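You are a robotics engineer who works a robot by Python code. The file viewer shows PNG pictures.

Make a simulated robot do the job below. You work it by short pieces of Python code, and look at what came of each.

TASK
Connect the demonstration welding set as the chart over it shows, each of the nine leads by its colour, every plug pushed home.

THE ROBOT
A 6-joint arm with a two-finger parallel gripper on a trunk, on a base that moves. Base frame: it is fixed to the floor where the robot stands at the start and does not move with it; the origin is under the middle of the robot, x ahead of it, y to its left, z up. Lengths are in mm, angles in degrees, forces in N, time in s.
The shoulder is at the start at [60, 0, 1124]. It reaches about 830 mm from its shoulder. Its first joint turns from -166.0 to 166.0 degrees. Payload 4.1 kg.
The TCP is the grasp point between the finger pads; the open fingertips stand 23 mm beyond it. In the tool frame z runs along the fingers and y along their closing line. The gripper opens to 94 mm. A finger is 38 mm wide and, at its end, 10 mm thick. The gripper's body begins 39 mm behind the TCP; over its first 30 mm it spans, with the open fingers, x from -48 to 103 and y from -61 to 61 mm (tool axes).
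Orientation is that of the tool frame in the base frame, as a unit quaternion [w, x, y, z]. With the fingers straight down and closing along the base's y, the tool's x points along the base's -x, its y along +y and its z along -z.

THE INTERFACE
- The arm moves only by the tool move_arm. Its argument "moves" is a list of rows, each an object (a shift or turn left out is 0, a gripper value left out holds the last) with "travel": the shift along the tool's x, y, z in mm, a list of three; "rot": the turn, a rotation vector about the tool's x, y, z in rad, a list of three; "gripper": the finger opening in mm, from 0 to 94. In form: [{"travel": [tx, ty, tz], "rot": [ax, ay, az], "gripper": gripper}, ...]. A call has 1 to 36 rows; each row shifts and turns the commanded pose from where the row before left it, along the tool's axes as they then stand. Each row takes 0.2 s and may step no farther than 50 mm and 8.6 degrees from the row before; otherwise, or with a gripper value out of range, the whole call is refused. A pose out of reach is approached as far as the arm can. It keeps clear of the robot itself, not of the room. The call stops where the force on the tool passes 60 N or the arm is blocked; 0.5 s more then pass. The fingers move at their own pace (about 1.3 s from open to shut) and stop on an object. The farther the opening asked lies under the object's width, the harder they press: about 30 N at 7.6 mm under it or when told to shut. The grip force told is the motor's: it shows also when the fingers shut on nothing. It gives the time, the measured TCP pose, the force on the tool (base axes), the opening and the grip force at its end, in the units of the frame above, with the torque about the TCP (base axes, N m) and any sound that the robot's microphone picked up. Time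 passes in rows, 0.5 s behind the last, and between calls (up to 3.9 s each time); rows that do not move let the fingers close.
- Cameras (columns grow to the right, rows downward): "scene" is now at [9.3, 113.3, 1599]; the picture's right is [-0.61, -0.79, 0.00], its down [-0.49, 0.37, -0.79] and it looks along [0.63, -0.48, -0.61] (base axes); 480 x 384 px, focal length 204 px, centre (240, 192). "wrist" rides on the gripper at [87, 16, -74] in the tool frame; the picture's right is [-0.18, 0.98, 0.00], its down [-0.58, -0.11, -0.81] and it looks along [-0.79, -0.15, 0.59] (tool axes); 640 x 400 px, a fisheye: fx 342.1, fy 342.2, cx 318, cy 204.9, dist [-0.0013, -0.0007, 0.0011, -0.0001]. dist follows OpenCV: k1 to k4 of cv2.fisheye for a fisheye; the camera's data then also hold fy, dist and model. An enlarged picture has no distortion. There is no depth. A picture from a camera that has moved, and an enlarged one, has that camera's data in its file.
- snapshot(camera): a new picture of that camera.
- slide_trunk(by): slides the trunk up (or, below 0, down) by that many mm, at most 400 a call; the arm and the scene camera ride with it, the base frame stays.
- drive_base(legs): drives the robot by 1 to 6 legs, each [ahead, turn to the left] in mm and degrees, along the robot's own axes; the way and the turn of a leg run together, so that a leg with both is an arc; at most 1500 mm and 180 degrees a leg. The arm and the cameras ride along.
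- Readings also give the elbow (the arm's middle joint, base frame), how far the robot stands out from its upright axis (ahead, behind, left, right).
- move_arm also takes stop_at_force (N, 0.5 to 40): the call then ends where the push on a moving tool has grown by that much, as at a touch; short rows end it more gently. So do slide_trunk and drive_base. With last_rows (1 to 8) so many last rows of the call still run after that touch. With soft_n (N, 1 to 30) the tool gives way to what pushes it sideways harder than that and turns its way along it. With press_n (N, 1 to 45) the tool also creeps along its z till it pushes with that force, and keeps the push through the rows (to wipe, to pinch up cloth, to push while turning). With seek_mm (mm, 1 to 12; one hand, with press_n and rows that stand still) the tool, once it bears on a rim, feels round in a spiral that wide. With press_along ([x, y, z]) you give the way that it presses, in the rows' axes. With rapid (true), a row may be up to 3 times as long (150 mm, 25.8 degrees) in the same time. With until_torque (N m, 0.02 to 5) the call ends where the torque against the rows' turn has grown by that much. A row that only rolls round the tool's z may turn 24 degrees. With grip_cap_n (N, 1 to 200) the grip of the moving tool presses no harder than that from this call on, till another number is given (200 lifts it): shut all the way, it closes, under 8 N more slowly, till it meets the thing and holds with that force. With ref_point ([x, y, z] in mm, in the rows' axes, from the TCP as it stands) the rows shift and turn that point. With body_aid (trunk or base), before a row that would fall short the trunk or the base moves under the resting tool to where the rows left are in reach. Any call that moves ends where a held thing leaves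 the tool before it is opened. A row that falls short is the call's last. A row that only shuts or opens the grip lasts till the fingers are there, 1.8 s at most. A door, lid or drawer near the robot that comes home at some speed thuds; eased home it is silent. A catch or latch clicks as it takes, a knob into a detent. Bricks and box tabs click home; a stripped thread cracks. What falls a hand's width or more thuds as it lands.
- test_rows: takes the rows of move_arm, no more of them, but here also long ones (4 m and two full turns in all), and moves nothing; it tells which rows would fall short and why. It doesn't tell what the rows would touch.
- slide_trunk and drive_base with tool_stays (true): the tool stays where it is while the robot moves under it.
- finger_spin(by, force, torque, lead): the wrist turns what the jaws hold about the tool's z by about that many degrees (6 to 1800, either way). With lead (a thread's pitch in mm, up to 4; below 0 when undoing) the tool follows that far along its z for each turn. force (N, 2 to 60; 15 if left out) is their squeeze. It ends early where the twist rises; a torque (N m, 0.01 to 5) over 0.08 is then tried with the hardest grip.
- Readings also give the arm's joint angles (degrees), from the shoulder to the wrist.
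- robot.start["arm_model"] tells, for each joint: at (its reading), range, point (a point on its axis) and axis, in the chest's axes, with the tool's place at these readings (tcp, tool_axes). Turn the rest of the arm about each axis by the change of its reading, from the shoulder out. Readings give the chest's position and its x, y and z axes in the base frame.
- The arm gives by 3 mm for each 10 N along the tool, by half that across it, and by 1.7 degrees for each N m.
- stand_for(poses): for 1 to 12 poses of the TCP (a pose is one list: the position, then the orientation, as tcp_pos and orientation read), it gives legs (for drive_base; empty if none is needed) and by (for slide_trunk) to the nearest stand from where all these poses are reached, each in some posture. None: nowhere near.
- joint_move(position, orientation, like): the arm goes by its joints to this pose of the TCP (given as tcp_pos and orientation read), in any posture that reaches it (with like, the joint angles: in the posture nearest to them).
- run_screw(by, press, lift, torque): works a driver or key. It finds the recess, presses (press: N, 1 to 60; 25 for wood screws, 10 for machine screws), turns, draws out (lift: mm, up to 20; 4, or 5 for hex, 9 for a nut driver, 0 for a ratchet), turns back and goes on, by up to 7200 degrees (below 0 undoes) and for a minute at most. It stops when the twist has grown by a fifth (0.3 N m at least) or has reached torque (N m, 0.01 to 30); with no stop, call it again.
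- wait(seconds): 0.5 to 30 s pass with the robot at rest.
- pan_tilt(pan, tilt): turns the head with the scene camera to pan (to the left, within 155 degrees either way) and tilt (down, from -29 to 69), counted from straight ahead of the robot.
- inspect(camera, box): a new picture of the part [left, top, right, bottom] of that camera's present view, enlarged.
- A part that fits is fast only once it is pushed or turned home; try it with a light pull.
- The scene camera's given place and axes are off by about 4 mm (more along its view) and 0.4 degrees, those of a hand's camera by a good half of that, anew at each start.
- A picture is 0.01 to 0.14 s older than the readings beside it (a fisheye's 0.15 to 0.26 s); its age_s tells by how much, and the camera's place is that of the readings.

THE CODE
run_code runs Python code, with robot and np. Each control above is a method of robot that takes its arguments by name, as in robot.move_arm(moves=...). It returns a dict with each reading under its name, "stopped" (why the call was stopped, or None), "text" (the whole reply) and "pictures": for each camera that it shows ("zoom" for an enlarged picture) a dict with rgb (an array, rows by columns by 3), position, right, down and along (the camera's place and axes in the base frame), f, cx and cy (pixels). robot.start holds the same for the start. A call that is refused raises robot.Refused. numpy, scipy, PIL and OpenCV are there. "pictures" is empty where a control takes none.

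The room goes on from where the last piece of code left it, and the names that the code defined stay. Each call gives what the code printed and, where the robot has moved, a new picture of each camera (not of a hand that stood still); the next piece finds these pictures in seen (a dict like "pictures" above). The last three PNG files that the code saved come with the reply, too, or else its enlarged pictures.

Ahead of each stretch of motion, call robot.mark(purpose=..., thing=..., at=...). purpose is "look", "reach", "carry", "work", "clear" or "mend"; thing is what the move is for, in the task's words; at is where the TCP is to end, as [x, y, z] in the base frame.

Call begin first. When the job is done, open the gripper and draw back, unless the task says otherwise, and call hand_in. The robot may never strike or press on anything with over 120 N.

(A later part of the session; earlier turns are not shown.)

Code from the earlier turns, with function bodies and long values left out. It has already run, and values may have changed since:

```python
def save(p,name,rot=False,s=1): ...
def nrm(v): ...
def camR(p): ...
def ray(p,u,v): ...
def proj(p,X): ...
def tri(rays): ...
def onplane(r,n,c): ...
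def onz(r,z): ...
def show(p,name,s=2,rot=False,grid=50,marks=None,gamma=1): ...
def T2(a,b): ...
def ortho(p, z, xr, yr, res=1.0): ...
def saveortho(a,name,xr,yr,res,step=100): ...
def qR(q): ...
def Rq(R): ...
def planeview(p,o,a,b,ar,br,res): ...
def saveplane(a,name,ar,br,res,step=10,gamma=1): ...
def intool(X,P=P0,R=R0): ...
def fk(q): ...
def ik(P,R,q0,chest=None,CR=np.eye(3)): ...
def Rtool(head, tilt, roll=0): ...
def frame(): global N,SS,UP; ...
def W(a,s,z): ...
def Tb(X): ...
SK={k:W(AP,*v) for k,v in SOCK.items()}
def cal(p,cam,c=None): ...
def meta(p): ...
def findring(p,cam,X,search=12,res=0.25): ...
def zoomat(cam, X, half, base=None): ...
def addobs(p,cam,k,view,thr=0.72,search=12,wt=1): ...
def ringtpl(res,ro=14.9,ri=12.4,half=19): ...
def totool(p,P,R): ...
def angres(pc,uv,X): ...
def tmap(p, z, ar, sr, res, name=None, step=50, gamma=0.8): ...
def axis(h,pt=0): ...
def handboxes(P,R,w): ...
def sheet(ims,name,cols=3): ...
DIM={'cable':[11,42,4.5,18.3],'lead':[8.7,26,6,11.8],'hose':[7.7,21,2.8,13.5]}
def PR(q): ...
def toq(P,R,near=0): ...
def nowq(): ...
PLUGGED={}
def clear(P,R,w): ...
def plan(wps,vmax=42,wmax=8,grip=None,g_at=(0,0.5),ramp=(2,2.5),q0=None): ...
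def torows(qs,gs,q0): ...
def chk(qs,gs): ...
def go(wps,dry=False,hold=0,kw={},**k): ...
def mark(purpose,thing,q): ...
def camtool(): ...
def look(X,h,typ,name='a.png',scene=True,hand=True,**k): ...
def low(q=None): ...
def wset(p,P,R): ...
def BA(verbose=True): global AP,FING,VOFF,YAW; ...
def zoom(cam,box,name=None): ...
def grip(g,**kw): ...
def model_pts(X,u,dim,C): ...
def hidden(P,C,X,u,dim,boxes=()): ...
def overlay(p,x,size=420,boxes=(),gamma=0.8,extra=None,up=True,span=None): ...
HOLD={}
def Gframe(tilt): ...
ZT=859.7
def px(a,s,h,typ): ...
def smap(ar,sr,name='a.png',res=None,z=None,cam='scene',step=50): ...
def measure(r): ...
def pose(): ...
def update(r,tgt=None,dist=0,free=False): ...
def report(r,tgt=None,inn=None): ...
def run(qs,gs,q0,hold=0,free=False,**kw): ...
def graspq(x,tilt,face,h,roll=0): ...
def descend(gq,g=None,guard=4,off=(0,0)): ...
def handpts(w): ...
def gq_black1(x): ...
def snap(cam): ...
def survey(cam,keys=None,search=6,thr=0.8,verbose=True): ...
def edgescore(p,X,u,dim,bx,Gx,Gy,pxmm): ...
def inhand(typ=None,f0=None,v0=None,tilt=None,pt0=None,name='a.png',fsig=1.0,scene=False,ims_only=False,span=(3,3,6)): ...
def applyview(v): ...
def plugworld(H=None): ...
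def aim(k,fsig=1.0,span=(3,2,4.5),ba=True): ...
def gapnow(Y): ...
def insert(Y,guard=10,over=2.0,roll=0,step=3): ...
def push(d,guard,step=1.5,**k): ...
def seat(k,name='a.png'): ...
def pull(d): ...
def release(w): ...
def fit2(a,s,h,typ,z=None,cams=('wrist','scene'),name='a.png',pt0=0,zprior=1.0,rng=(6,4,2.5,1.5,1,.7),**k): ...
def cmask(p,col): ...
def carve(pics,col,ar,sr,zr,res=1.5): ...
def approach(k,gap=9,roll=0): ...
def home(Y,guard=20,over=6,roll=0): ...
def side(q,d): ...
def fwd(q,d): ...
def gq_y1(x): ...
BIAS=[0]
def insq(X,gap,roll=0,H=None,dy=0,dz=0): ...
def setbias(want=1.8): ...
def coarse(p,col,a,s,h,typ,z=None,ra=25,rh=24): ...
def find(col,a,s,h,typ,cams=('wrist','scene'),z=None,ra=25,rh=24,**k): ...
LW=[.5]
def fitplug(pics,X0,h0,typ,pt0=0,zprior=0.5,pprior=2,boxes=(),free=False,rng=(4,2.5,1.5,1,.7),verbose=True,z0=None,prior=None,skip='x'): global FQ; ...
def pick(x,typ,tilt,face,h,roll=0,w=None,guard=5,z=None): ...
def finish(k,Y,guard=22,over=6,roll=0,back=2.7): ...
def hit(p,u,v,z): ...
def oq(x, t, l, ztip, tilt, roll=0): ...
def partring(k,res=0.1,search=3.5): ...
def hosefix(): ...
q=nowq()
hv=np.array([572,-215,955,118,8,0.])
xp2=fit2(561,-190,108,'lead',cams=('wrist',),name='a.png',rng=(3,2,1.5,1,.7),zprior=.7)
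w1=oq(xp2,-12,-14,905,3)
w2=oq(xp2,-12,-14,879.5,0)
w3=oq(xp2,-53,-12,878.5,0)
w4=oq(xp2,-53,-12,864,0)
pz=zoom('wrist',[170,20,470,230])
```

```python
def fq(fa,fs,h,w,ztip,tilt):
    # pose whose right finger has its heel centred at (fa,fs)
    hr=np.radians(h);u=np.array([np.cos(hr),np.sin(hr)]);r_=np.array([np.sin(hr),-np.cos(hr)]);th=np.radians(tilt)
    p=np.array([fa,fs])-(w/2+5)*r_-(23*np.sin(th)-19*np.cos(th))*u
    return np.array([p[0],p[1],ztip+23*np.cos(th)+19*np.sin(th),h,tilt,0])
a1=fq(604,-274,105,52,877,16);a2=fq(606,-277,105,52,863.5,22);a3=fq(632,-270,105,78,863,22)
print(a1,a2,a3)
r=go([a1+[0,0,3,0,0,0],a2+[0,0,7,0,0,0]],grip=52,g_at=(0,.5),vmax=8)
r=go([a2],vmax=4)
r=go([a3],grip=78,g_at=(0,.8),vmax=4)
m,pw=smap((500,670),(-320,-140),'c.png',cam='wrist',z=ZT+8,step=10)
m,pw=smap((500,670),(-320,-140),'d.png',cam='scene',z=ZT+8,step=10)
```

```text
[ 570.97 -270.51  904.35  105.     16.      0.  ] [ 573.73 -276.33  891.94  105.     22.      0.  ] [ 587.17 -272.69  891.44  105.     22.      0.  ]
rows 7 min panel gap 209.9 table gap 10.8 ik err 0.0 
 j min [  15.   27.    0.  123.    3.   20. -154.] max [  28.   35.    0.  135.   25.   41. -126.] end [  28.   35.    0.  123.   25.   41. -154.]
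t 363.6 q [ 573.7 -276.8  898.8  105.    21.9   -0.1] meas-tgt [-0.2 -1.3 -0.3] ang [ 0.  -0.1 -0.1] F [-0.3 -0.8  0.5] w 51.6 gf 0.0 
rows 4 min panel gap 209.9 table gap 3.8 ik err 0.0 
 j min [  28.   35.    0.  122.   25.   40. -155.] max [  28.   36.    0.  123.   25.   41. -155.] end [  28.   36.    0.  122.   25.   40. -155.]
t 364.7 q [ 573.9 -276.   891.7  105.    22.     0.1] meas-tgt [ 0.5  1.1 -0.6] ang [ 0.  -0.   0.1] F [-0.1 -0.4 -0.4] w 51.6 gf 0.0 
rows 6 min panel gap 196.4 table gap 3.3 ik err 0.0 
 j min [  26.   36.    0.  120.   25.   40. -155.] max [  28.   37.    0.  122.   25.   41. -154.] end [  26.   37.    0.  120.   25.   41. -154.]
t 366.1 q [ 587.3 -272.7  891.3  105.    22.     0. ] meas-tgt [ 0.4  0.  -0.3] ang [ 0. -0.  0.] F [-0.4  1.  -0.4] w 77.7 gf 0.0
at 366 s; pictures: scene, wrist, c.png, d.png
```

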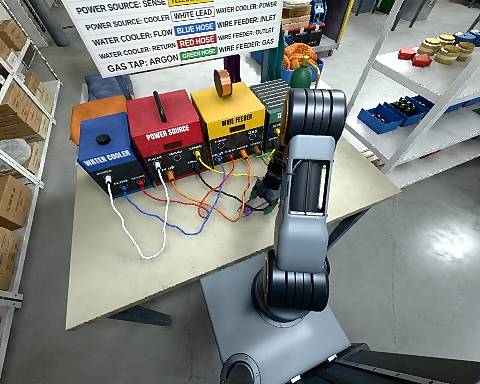

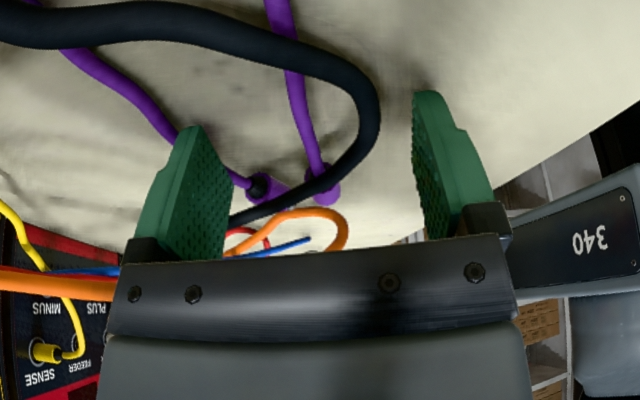

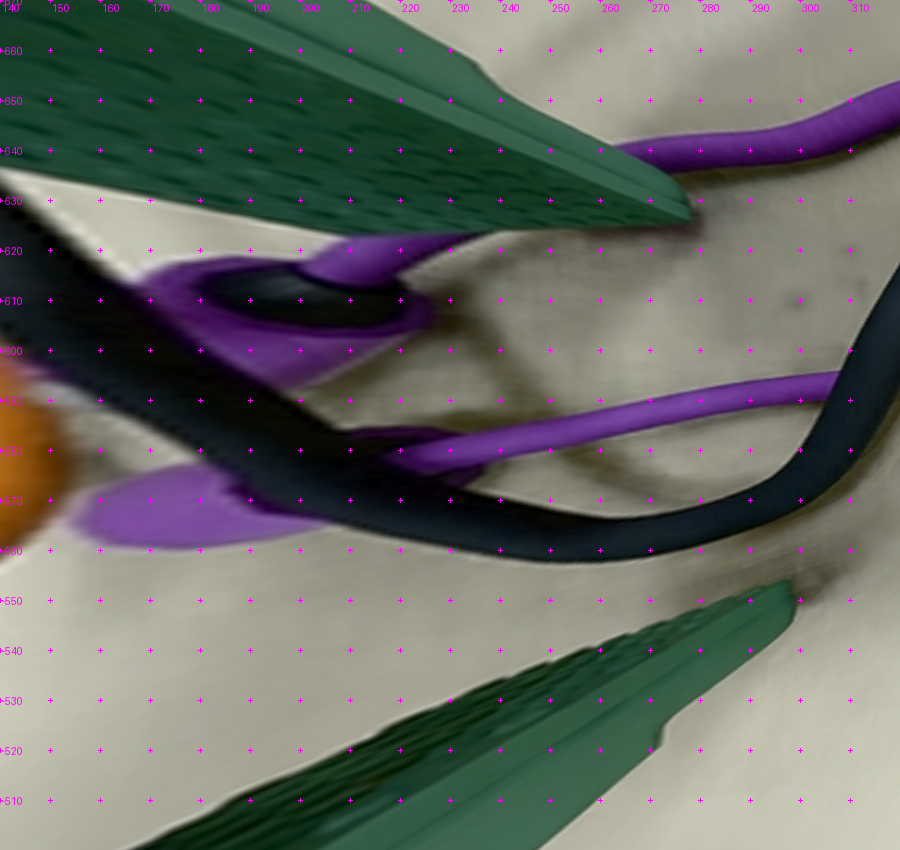

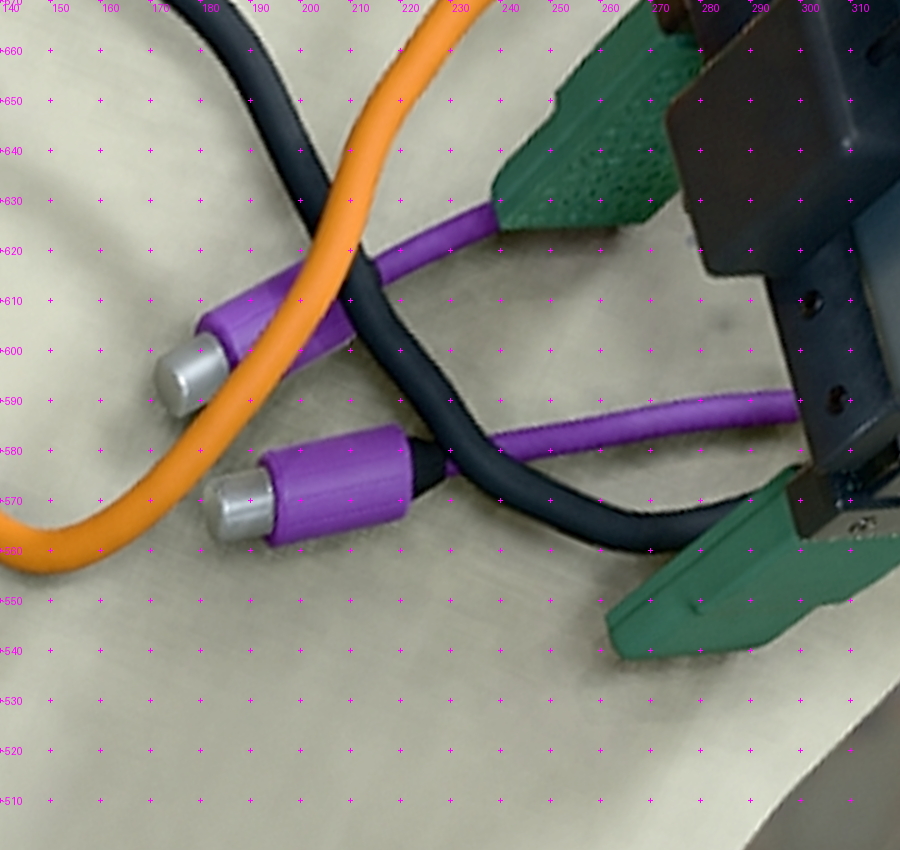

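```python
xp2=fit2(570.5,-194,100,'lead',cams=('scene',),name='a.png',rng=(3,2,1.5,1),zprior=.7)
q=nowq()
b1=fq(637,-268,105,78,868,21);b2=oq(xp2,-62,6,893,16);b3=oq(xp2,-22,-1,891,11)
r=go([b1,b1+[-4,0,20,0,-2,0]],vmax=10)
r=go([b2,b3],grip=22.5,g_at=(0,.4),vmax=12)
m,pw=smap((520,650),(-270,-140),'d.png',cam='scene',z=ZT+8,step=10)
m,pw=smap((520,650),(-270,-140),'c.png',cam='wrist',z=ZT+8,step=10)
```

```text
face [ 570.   -193.83  868.36] head(table) 101.7 pitch -0.2  n 60 med 0.04
rows 5 min panel gap 192.7 table gap 4.6 ik err 0.0 
 j min [  25.   32.    0.  120.   22.   41. -153.] max [  26.   37.    0.  122.   25.   41. -149.] end [  25.   32.    0.  122.   22.   41. -149.]
t 367.6 q [ 588.2 -270.   916.8  104.9   19.     0. ] meas-tgt [0.4 0.8 1.8] ang [-0.1  0.   0. ] F [-1.2  0.   0. ] w 77.7 gf 0.1 
rows 7 min panel gap 199.1 table gap 30.4 ik err 0.0 
 j min [  14.   26.    0.  123.   21.   29. -148.] max [  24.   31.    0.  132.   23.   40. -135.] end [  14.   26.    0.  132.   21.   29. -135.]
t 369.2 q [ 573.9 -215.6  917.2  101.6   11.    -0.2] meas-tgt [ 1.5 -0.1 -0.1] ang [-0.1  0.  -0.2] F [ 0.6 -0.9  1. ] w 22.2 gf 0.3
at 369 s; pictures: scene, wrist, a.png, d.png, c.png
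```

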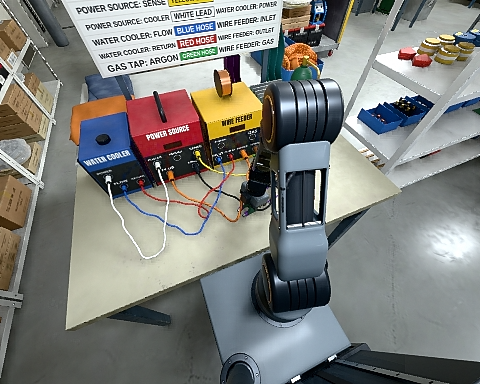

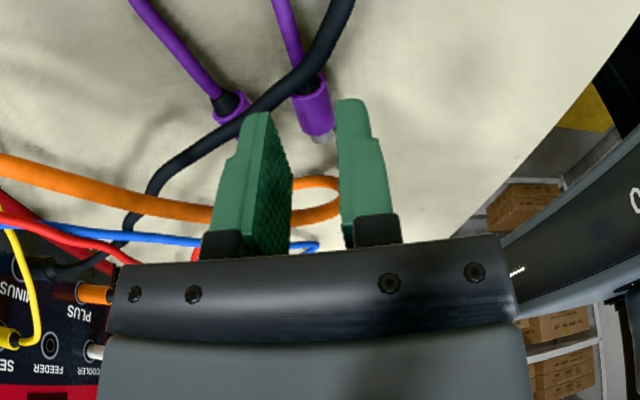

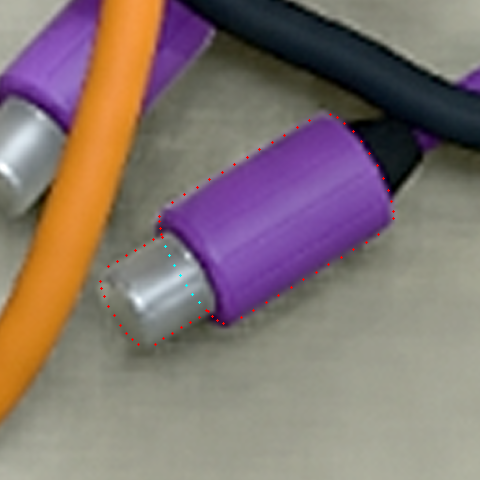

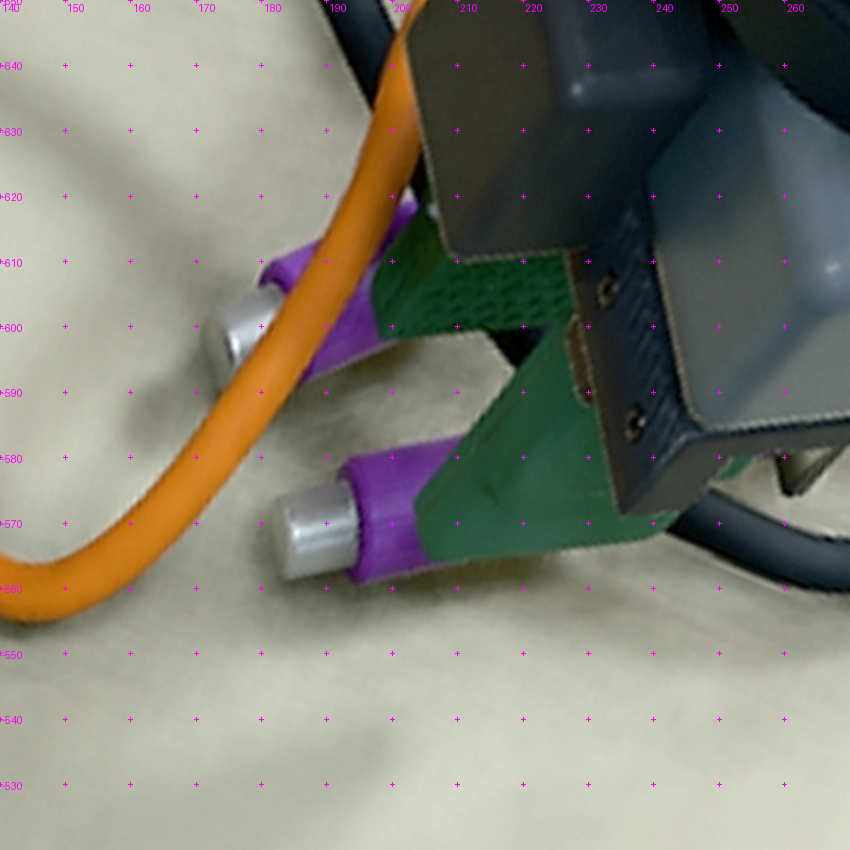

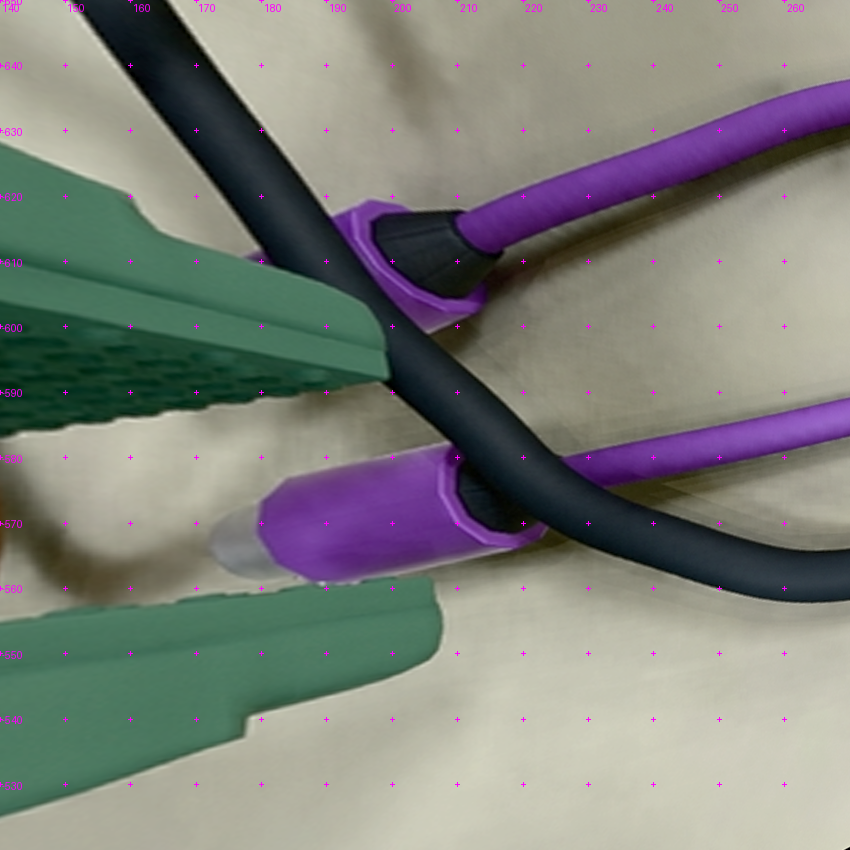

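```python
c1=oq(xp2,-2,-.8,888,9);c2=oq(xp2,-1,-.5,868,7);c3=oq(xp2,-22,0,865,2);c4=oq(xp2,-39,0,863.5,4)
r=go([c1,c2+[0,0,6,0,0,0],oq(xp2,-6,-.3,866.5,5),c3,c4],vmax=9)
x=fit2(570,-194,101.7,'lead',cams=('wrist','scene'),name='a.png',rng=(5,4,3,2,1.5,1,.7),zprior=.7)
m,pw=smap((520,650),(-290,-160),'d.png',cam='scene',z=ZT+8,step=10)
```

```text
rows 11 min panel gap 217.7 table gap 3.8 ik err 0.0 
 j min [   9.   25.    0.  132.    6.   18. -135.] max [  14.   31.    0.  135.   21.   28. -118.] end [  14.   31.    0.  132.   11.   20. -126.]
t 371.7 q [ 577.9 -231.6  887.7  101.8    3.8   -0.1] meas-tgt [-0.1  1.4 -0.4] ang [ 0.1 -0.2 -0.1] F [0.4 2.8 1.1] w 22.6 gf 0.8 
face [ 567.04 -189.6   868.55] head(table) 106.8 pitch -0.4  n 32 med 0.08
at 372 s; pictures: scene, wrist, a.png, d.png
```

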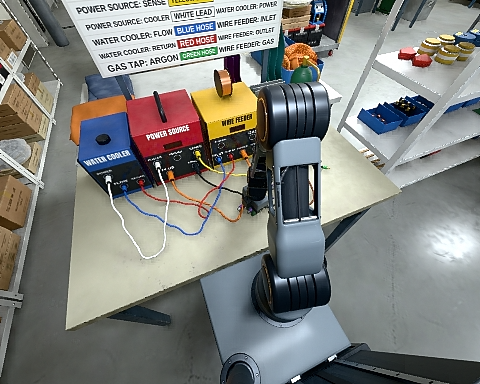

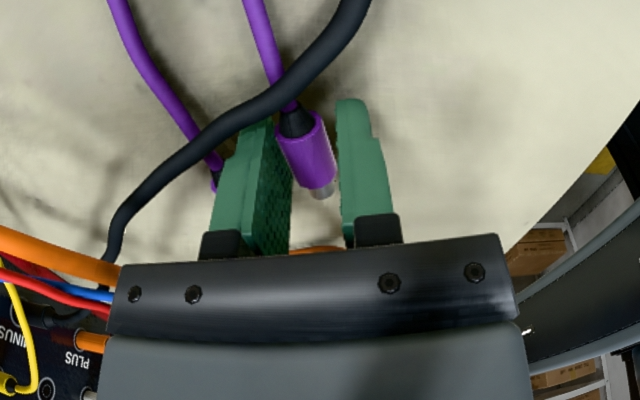

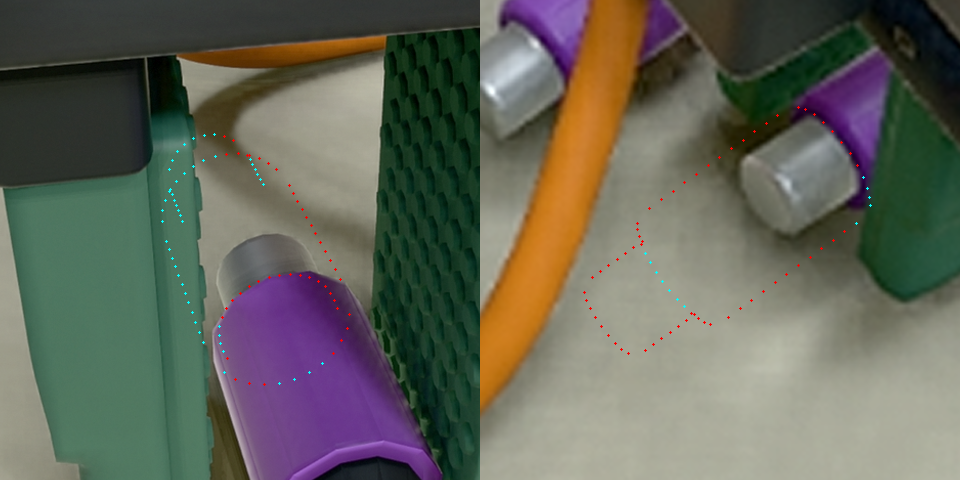

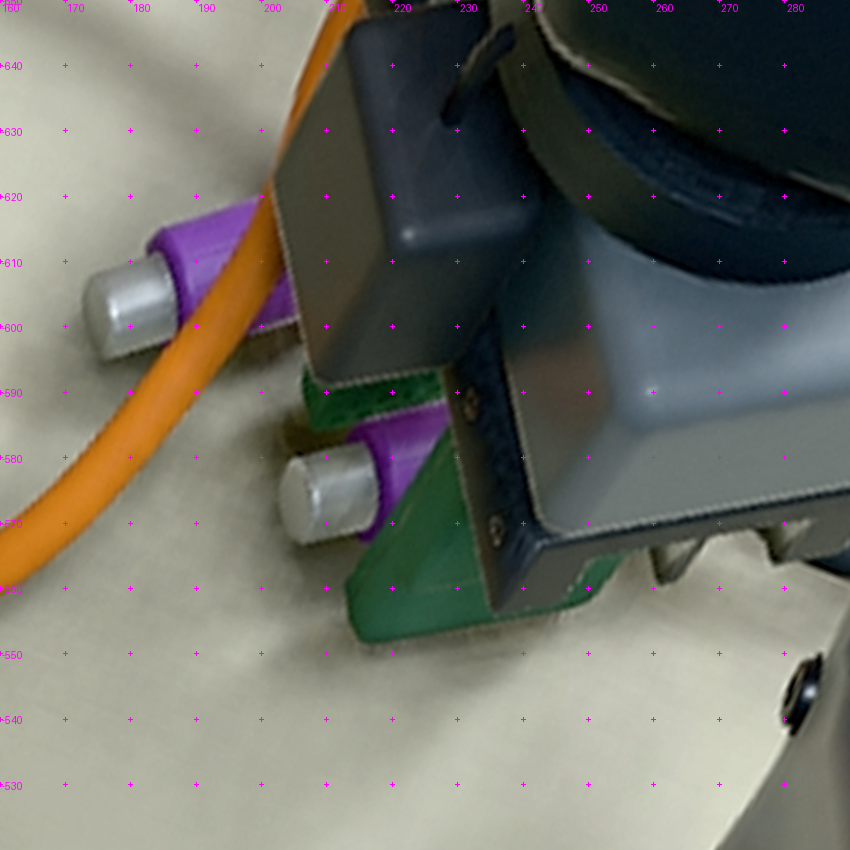

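```python
mark('mend','purple lead',np.array([505,-185,886,130,4,0]))
r=grip(0);q=nowq();HOLD.clear()
inhand('lead',17,-19.5,4,0,fsig=2.5,span=(3,2,4))
print(q)
```

```text
t 372.4 q [ 577.9 -231.6  887.7  101.8    3.8   -0.1]  F [1.5 2.8 1.2] w 16.4 gf 29.8 
    mean force: [1.37, 2.45, 0.8]
in hand: face f 17.01 y 0.07 v -17.45 pitch 4.9 score 0.82
[ 577.88 -231.62  887.66  101.79    3.85   -0.08]
at 372 s; pictures: scene, wrist, a.png
```

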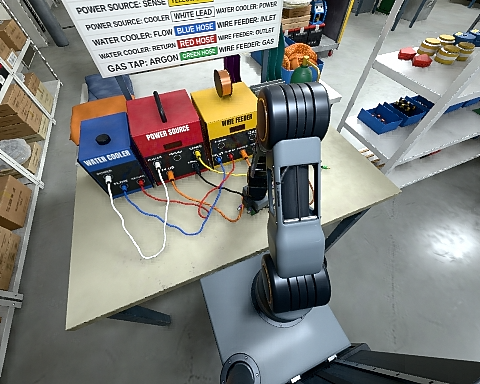

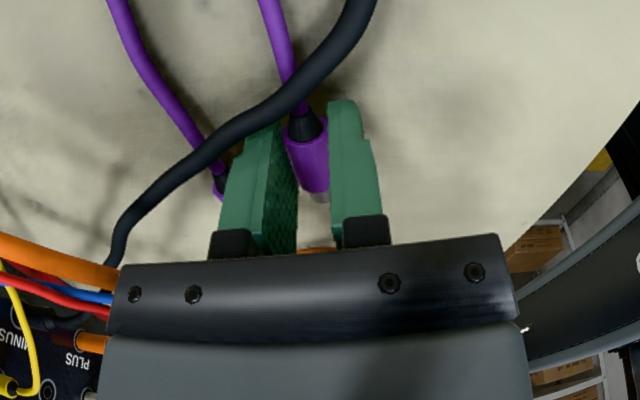

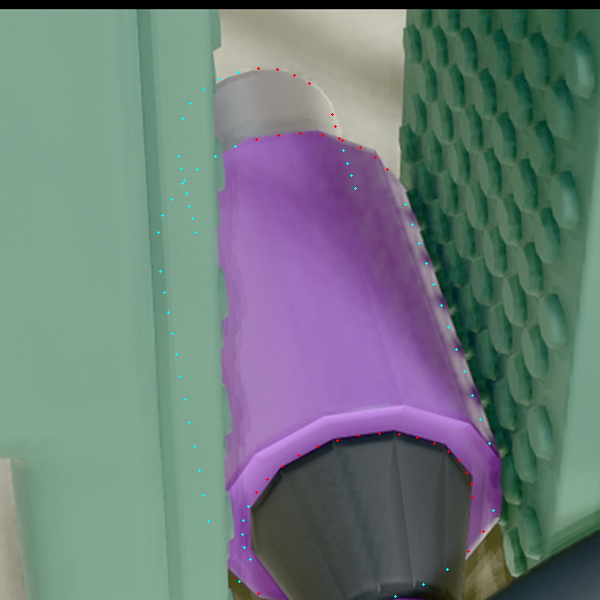

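```python
e=np.array([503,-178,887.2,131,3,0])
r=go([np.array([562,-212,890,108,4,0]),np.array([528,-193,890,123,3.5,0]),e],vmax=16)
Xp,u=plugworld();F=Tb(Xp);print(F)
r=grip(27)
xx=px(F[0],F[1],131,'lead')
r=go([oq(xx,-37,0,ZT+2,13.5)],vmax=7)
x=fit2(F[0],F[1],131,'lead',cams=('wrist',),name='a.png',rng=(4,3,2,1.5,1,.7),zprior=.7)
print(oq(x,-37,0,ZT,13.5),nowq())
pz=zoom('scene',[200,150,300,250]); show(pz,'z1.png',s=1000/pz['rgb'].shape[1],grid=0)
```

```text
rows 8 min panel gap 219.9 table gap 3.5 ik err 1.0 
 j min [   4.   25.    0.  133.   11.   11. -147.] max [  13.   30.    0.  147.   12.   19. -126.] end [   4.   25.    0.  147.   11.   11. -147.]
t 374.4 q [ 503.9 -178.4  887.   130.6    3.2    0. ] meas-tgt [ 3.  -1.4 -0.8] ang [-0.4  0.2  0. ] F [-0.  -0.7  0.2] w 16.4 gf 29.7 
    out of reach, approached as far as the arm can: row 8 (row 8: joint 3 at its end (1 is at the shoulder); short by 3.0 mm and 0.0 degrees)
[ 492.91 -165.75  869.27]
t 375.6 q [ 503.9 -178.4  887.   130.6    3.2    0. ]  F [ 0.5  0.3 -1.5] w 27.1 gf 0.0 
    mean force: [0.24, -0.37, 0.25]
rows 5 min panel gap 258.0 table gap 2.0 ik err 0.0 
 j min [   5.   25.    0.  139.   14.   12. -162.] max [  12.   28.    0.  146.   20.   24. -150.] end [  12.   28.    0.  139.   20.   24. -162.]
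t 377.0 q [ 517.5 -193.9  888.7  130.9   13.5    0.1] meas-tgt [ 1.3 -0.7  0.7] ang [-0.1  0.   0.1] F [-0.8 -0.4 -0.3] w 27.1 gf 0.2 
face [ 493.1  -165.57  868.55] head(table) 127.1 pitch 1.1  n 64 med 0.08
[ 515.43 -195.08  886.5   127.11   13.5     0.  ] [ 517.55 -193.87  888.69  130.95   13.54    0.07]
at 377 s; pictures: scene, wrist, a.png, z1.png
```

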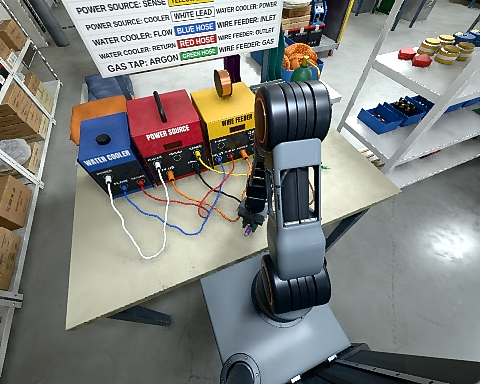

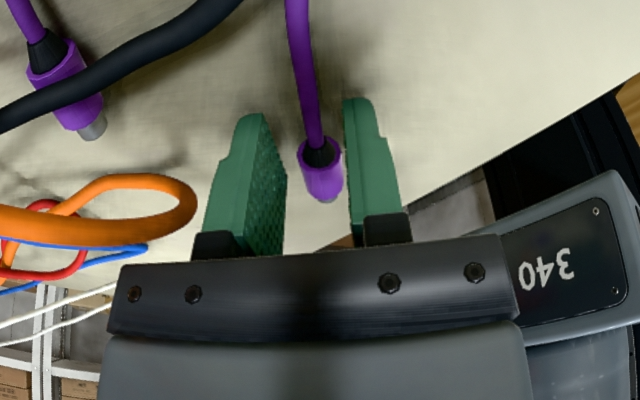

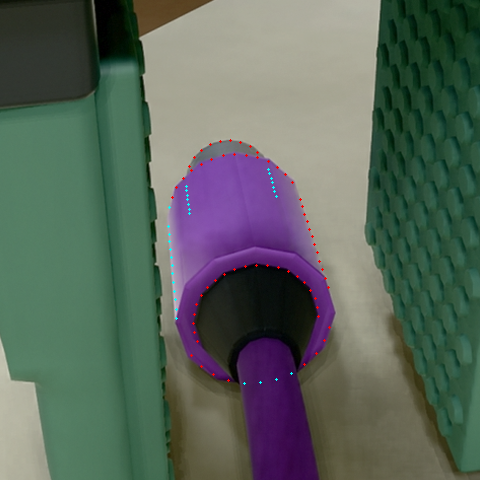

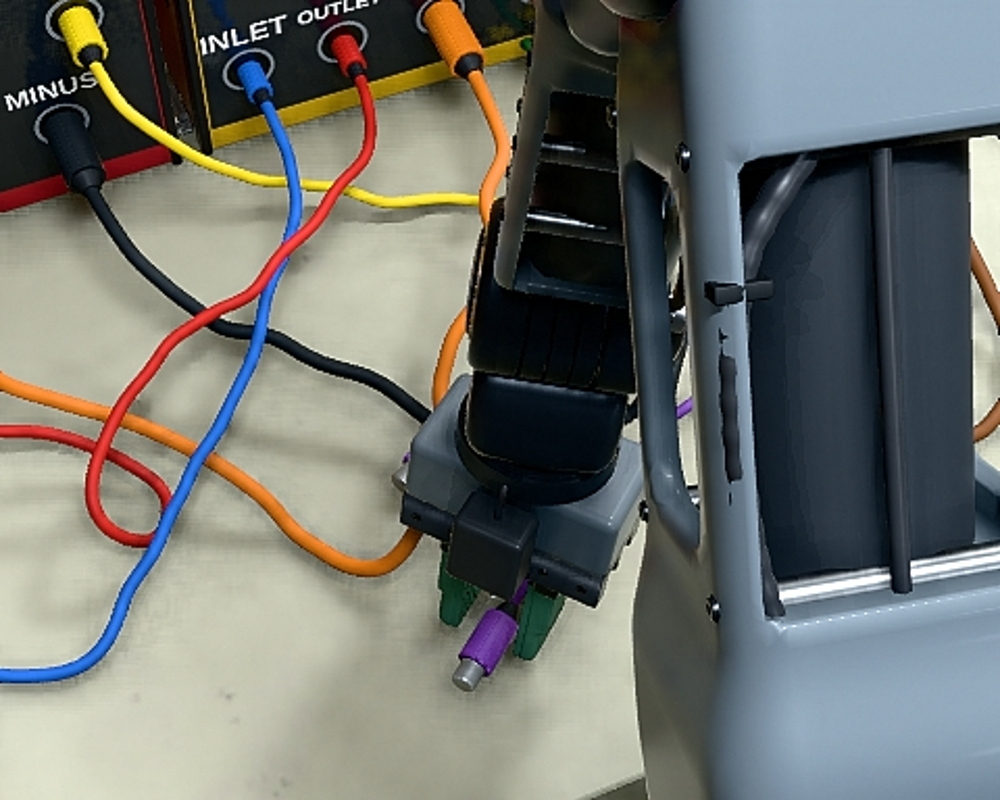

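```python
mark('reach','purple lead',oq(x,-37,0,ZT,13.5))
gq=oq(x,-37.2,0,ZT-.2,13.5)
qs,gs,q0=plan([gq],vmax=3);r=run(qs,gs,q0,stop_at_force=6)
r=grip(0);HOLD.clear();inhand('lead',37.2,-18,13.5,0,fsig=2,span=(3,2,4),name='b.png')
```

```text
t 378.0 q [ 516.  -195.6  886.2  127.1   13.5    0.1] meas-tgt [ 1.7 -1.2 -0.4] ang [-0.   0.   0.1] F [ 0.5 -0.1  2.5] w 27.3 gf 0.1 
t 378.7 q [ 516.  -195.6  886.2  127.1   13.5    0.1]  F [0.4 0.3 0.7] w 16.8 gf 30.7 
    mean force: [0.18, -0.01, 0.68]
in hand: face f 36.30 y -0.05 v -18.44 pitch 1.2 score 0.88
at 379 s; pictures: scene, wrist, b.png
```

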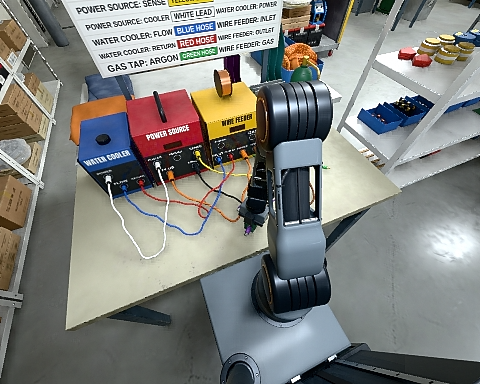

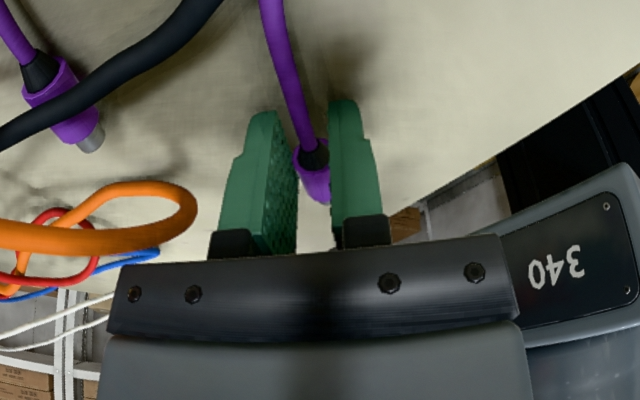

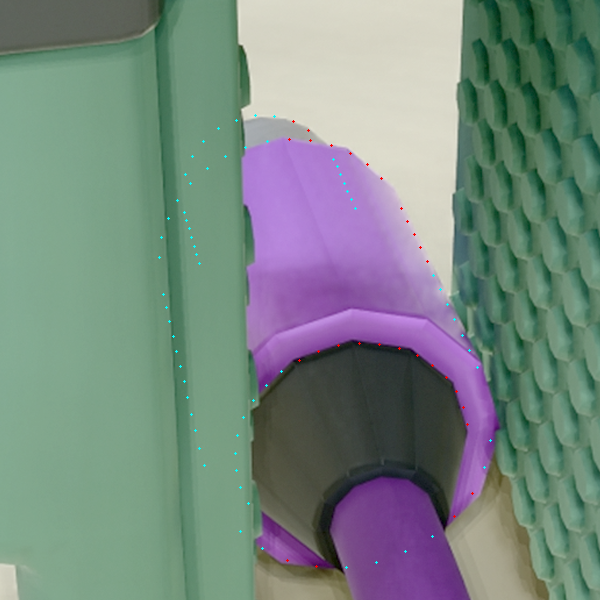

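```python
setbias(2)
so=insq(SK['p_feeder'],DIM['lead'][3]+13);print(so)
mark('carry','purple lead',so);q=nowq()
r=go([q+[0,8,30,0,0,0],np.array([525,-90,965,108,16,0.]),np.array([550,60,1005,78,16,0.]),np.array([640,50,1050,32,15,0.]),so+[-35,8,14,4,0,0],so],vmax=32)
Y=aim('p_feeder',span=(2,2,6))
pz=zoom('scene',[130,120,350,320]); show(pz,'z1.png',s=1100/pz['rgb'].shape[1],grid=0)
```

```text
bias 2.0 hand to panel at home 2.1
[ 790.27  -16.59 1005.05    0.     14.28    0.  ]
rows 24 min panel gap 26.6 table gap 8.8 ik err 0.0 
 j min [ -33.   10.    0.   91.   -7.   25. -159.] max [ 12.  37.   0. 143.  32.  39.  22.] end [-17.  37.   0.  91.  -7.  39.  22.]
t 384.0 q [ 791.2  -16.9 1005.5   -0.1   14.2   -0. ] meas-tgt [ 1.8 -0.7  0.9] ang [-0.1 -0.  -0. ] F [-0.   1.  -0.5] w 16.8 gf 29.8 
wrist {'f_control': (0.88, [0.1, 0.2])}
in hand: face f 36.23 y -0.07 v -18.68 pitch 0.6 score 0.87
ring fit 0.84 shift (right,down,scale) [-0.35  0.02  1.  ] | tip - hole (a,s,z) [-12.18  -0.85   0.15] axis [-0.1  1.3] AP 851.3
at 384 s; pictures: scene, wrist, a.png, z1.png
```

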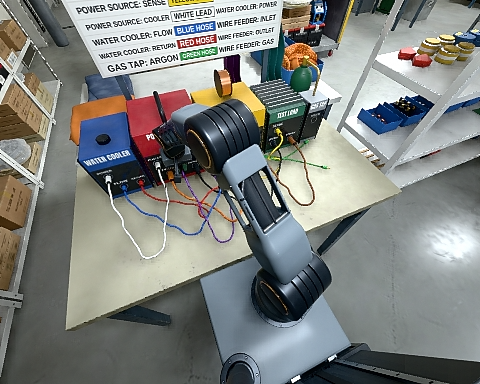

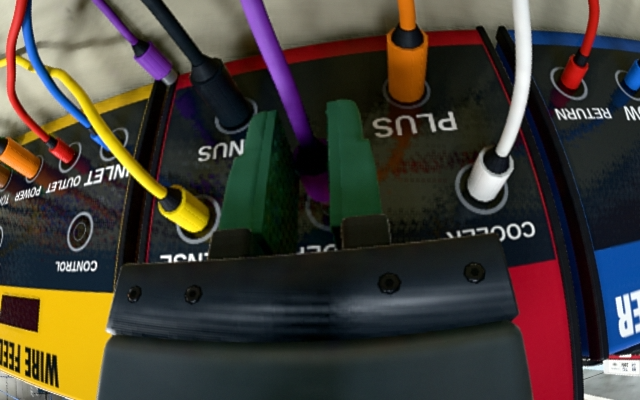

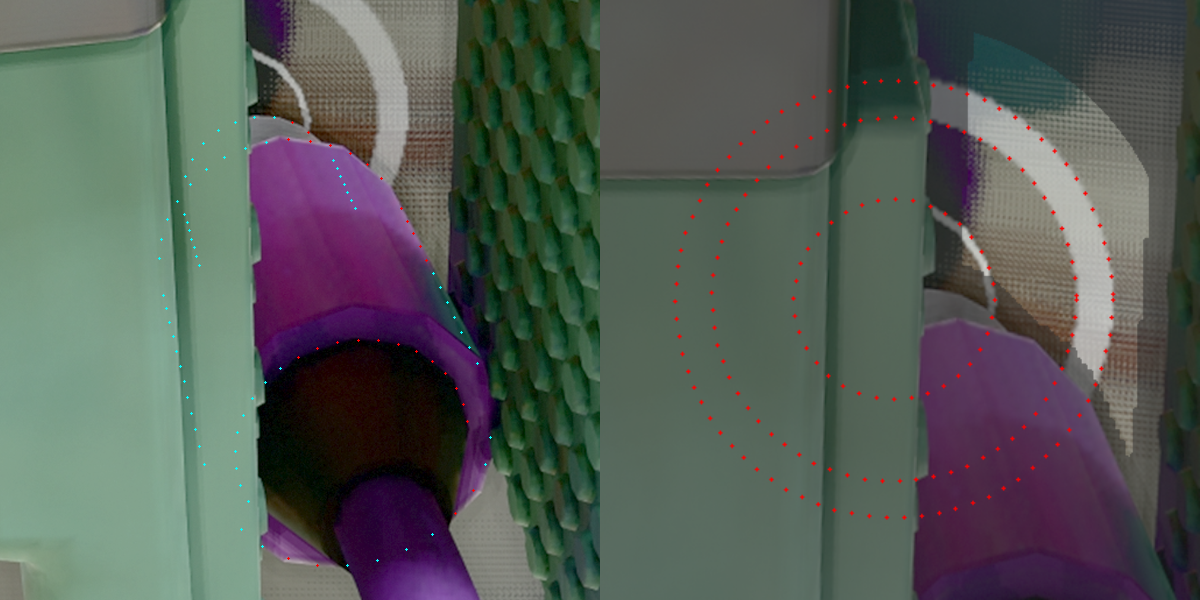

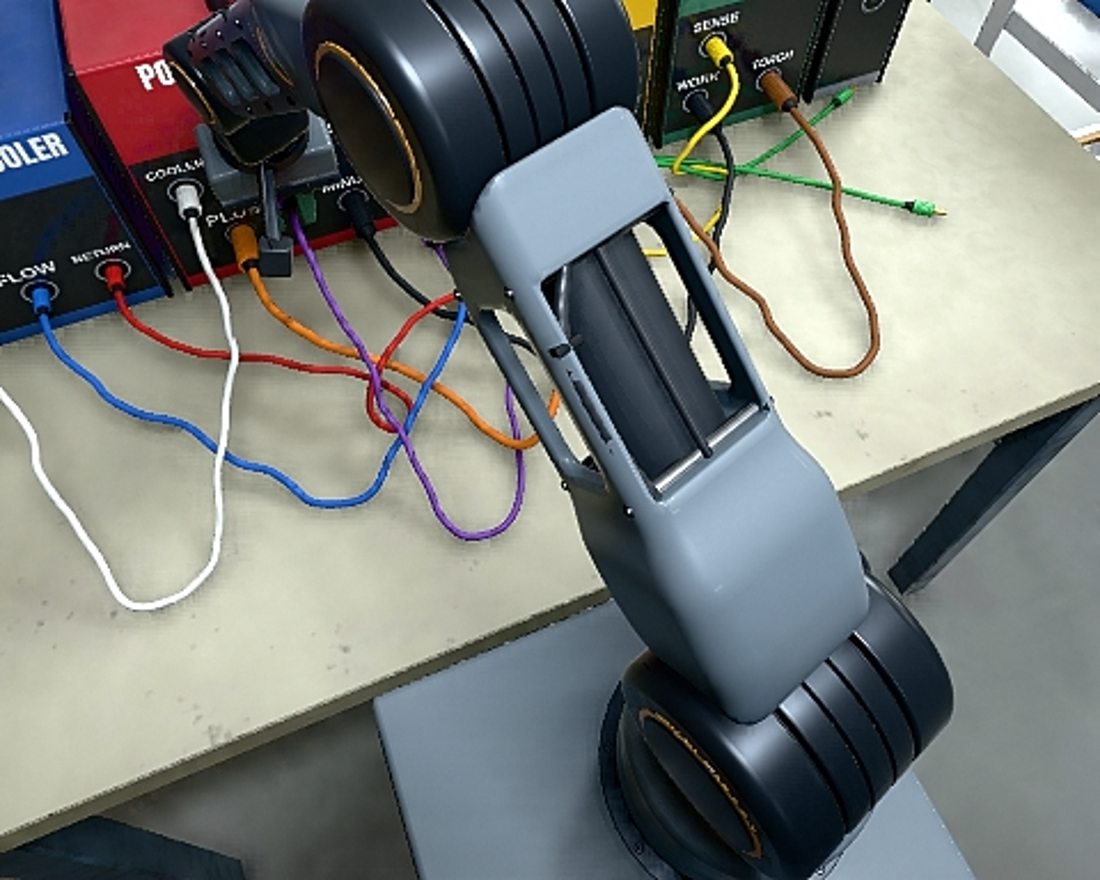

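```python
pw_=cal(snap('wrist'),'wrist')
pz=zoom('wrist',[0,0,260,260]);pz=cal(pz,'wrist');show(pz,'z1.png',s=1000/pz['rgb'].shape[1],grid=0,rot=True,gamma=.75)
m,pw=smap((700,860),(-220,-60),'c.png',cam='wrist',z=ZT+9,step=10)
x=find('purple',830,-135,0,'lead',cams=('wrist',),name='b.png',ra=20,rh=30)
```

```text
coarse 841.3 -140.8 -10 face [ 837.23 -136.68  869.03] head(table) 8.3 pitch 0.4  n 86 med 0.09
at 384 s; pictures: z1.png, c.png, b.png
```

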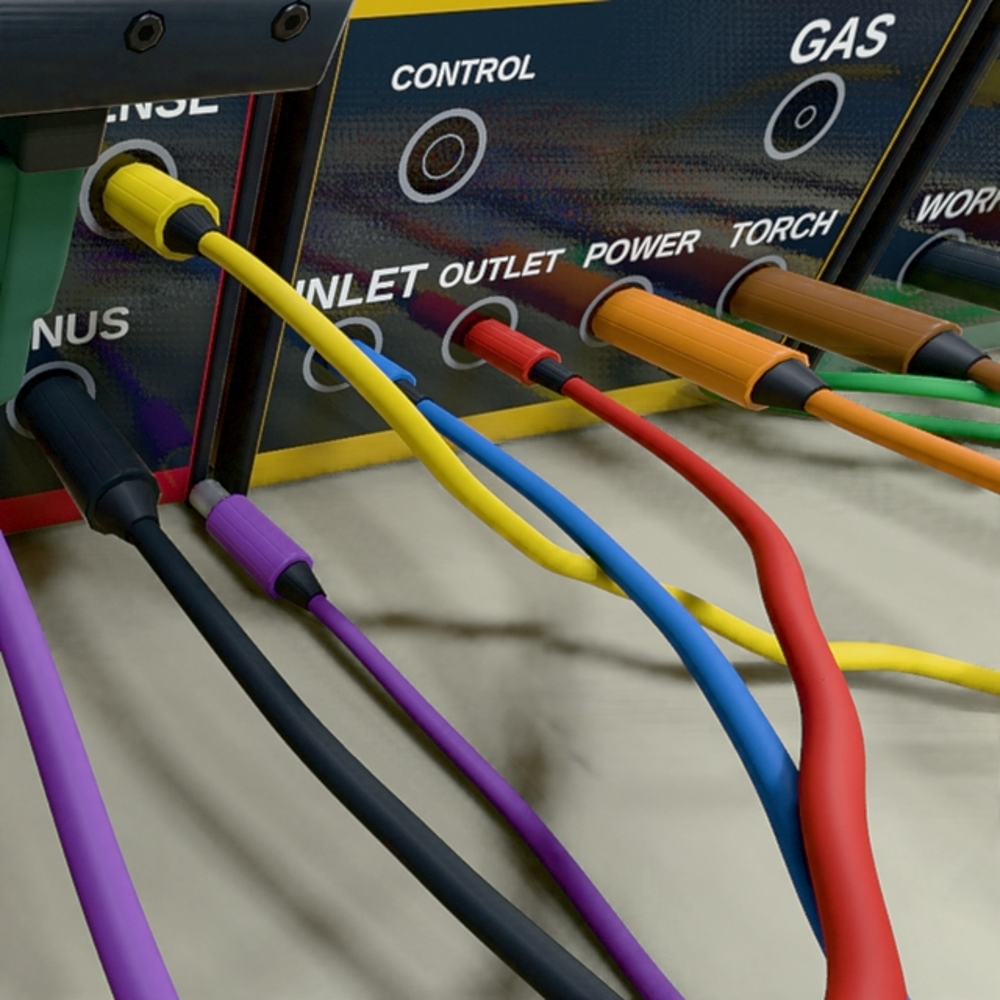

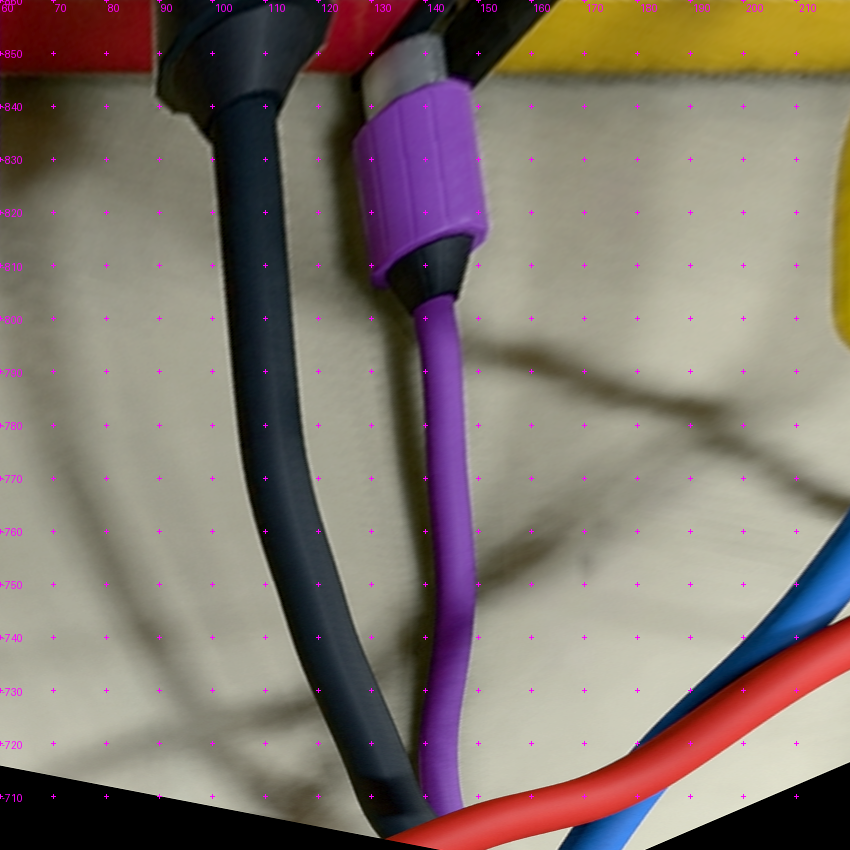

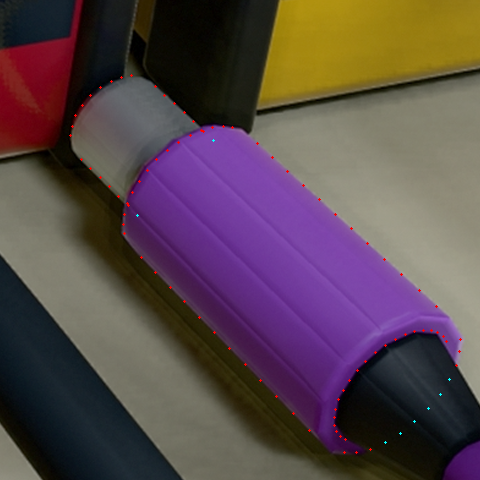

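```python
setbias()
mark('work','purple lead',insq(Y,0))
ok=finish('p_feeder',Y,guard=21,over=6,back=2.4);print(ok,PLUGGED)
m,pw=smap((440,700),(-260,60),'c.png',cam='scene',z=ZT+4,step=20)
```

```text
bias 1.25 hand to panel at home 1.9
t 386.9 q [ 815.2  -16.3 1006.3   -0.2   13.7   -0.1] meas-tgt [0. 0. 0.] ang [-0.2 -0.4 -0.1] F [-11.6   1.6   0.5] w 16.5 gf 30.3 
    heard: snap
gap [-0.18  0.18 -0.45] torque [0.01, 0.23, 0.02]
t 388.0 q [ 814.8  -17.  1005.6   -0.1   14.4    0.1] meas-tgt [0. 0. 0.] ang [0.1 0.7 0.1] F [ 4.9  1.2 -0.9] w 16.5 gf 30.0 
    mean force: [4.93, -0.12, -0.43]
pull 4.9 N, moved -0.4 gap [-0.03  0.81 -0.15]
True {'p_minus': 'cable', 't_work': 'cable', 't_sense': 'lead', 'p_sense': 'lead', 'f_torch': 'cable', 't_torch': 'cable', 'p_plus': 'cable', 'f_power': 'cable', 'c_flow': 'hose', 'f_inlet': 'hose', 'c_return': 'hose', 'f_outlet': 'hose', 'c_power': 'lead', 'p_cooler': 'lead', 'p_feeder': 'lead'}
at 388 s; pictures: scene, wrist, c.png
```

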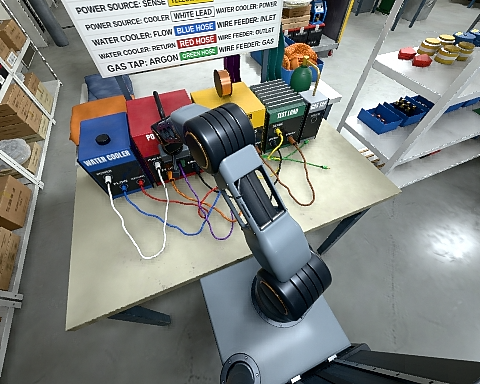

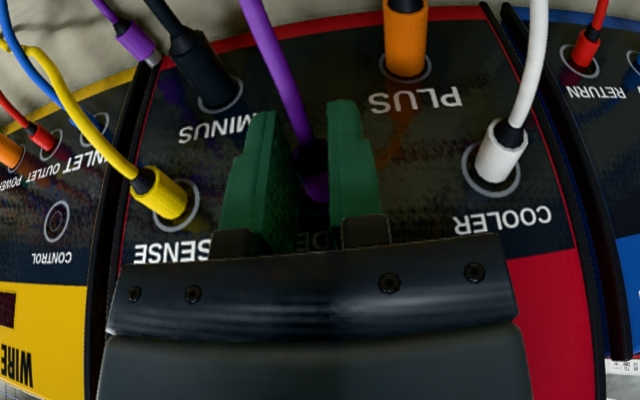

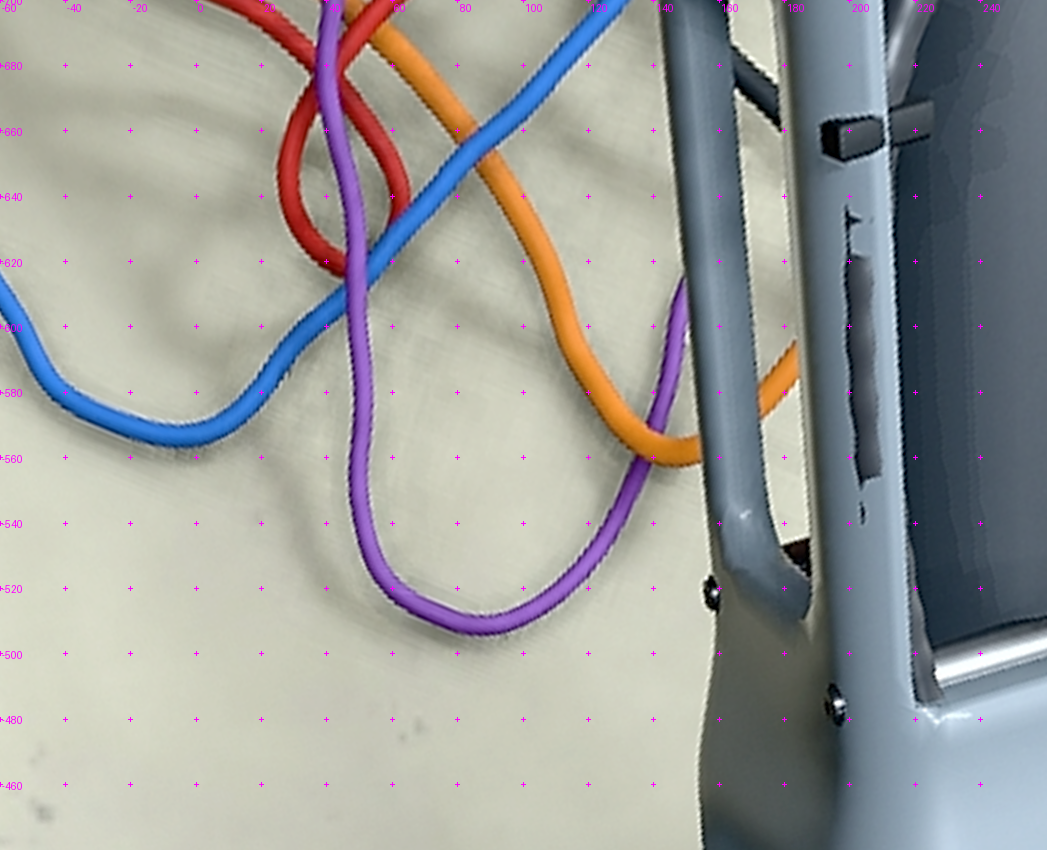

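```python
q=nowq();BIAS[0]=0
mark('clear','purple lead',q+[-14,0,45,0,0,0])
r=run([q+[1.5,0,0,0,0,0]]*2,[31,31],q,free=True)
hv=np.array([528,-120,925,-32,2,0.])
mark('mend','purple lead',hv+[0,0,-42,0,0,0])
r=go([q+[-14,0,36,0,0,0],np.array([690,-60,1065,-12,9,0.]),np.array([560,-110,1005,-28,3,0.]),hv],grip=22)
m,pw=smap((490,620),(-190,-60),'c.png',cam='wrist',z=ZT+3,step=10)
```

```text
t 388.9 q [ 814.3  -16.8 1005.1    0.    14.1    0.1] meas-tgt [0. 0. 0.] ang [ 0.1 -0.3  0. ] F [-0.1 -0.7  0.8] w 31.4 gf 0.2 
rows 12 min panel gap 4.4 table gap 41.7 ik err 0.0 
 j min [-17.   5.   0.  84.  -6.  16.  20.] max [-11.  39.   0. 145.  -3.  45.  47.] end [-11.  17.   0. 145.  -5.  16.  47.]
t 391.8 q [ 527.6 -120.5  924.4  -32.     2.     0.1] meas-tgt [-0.6 -0.8 -1. ] ang [ 0.  -0.   0.1] F [-0.4 -0.2 -0.8] w 21.4 gf 0.0
at 392 s; pictures: scene, wrist, c.png
```

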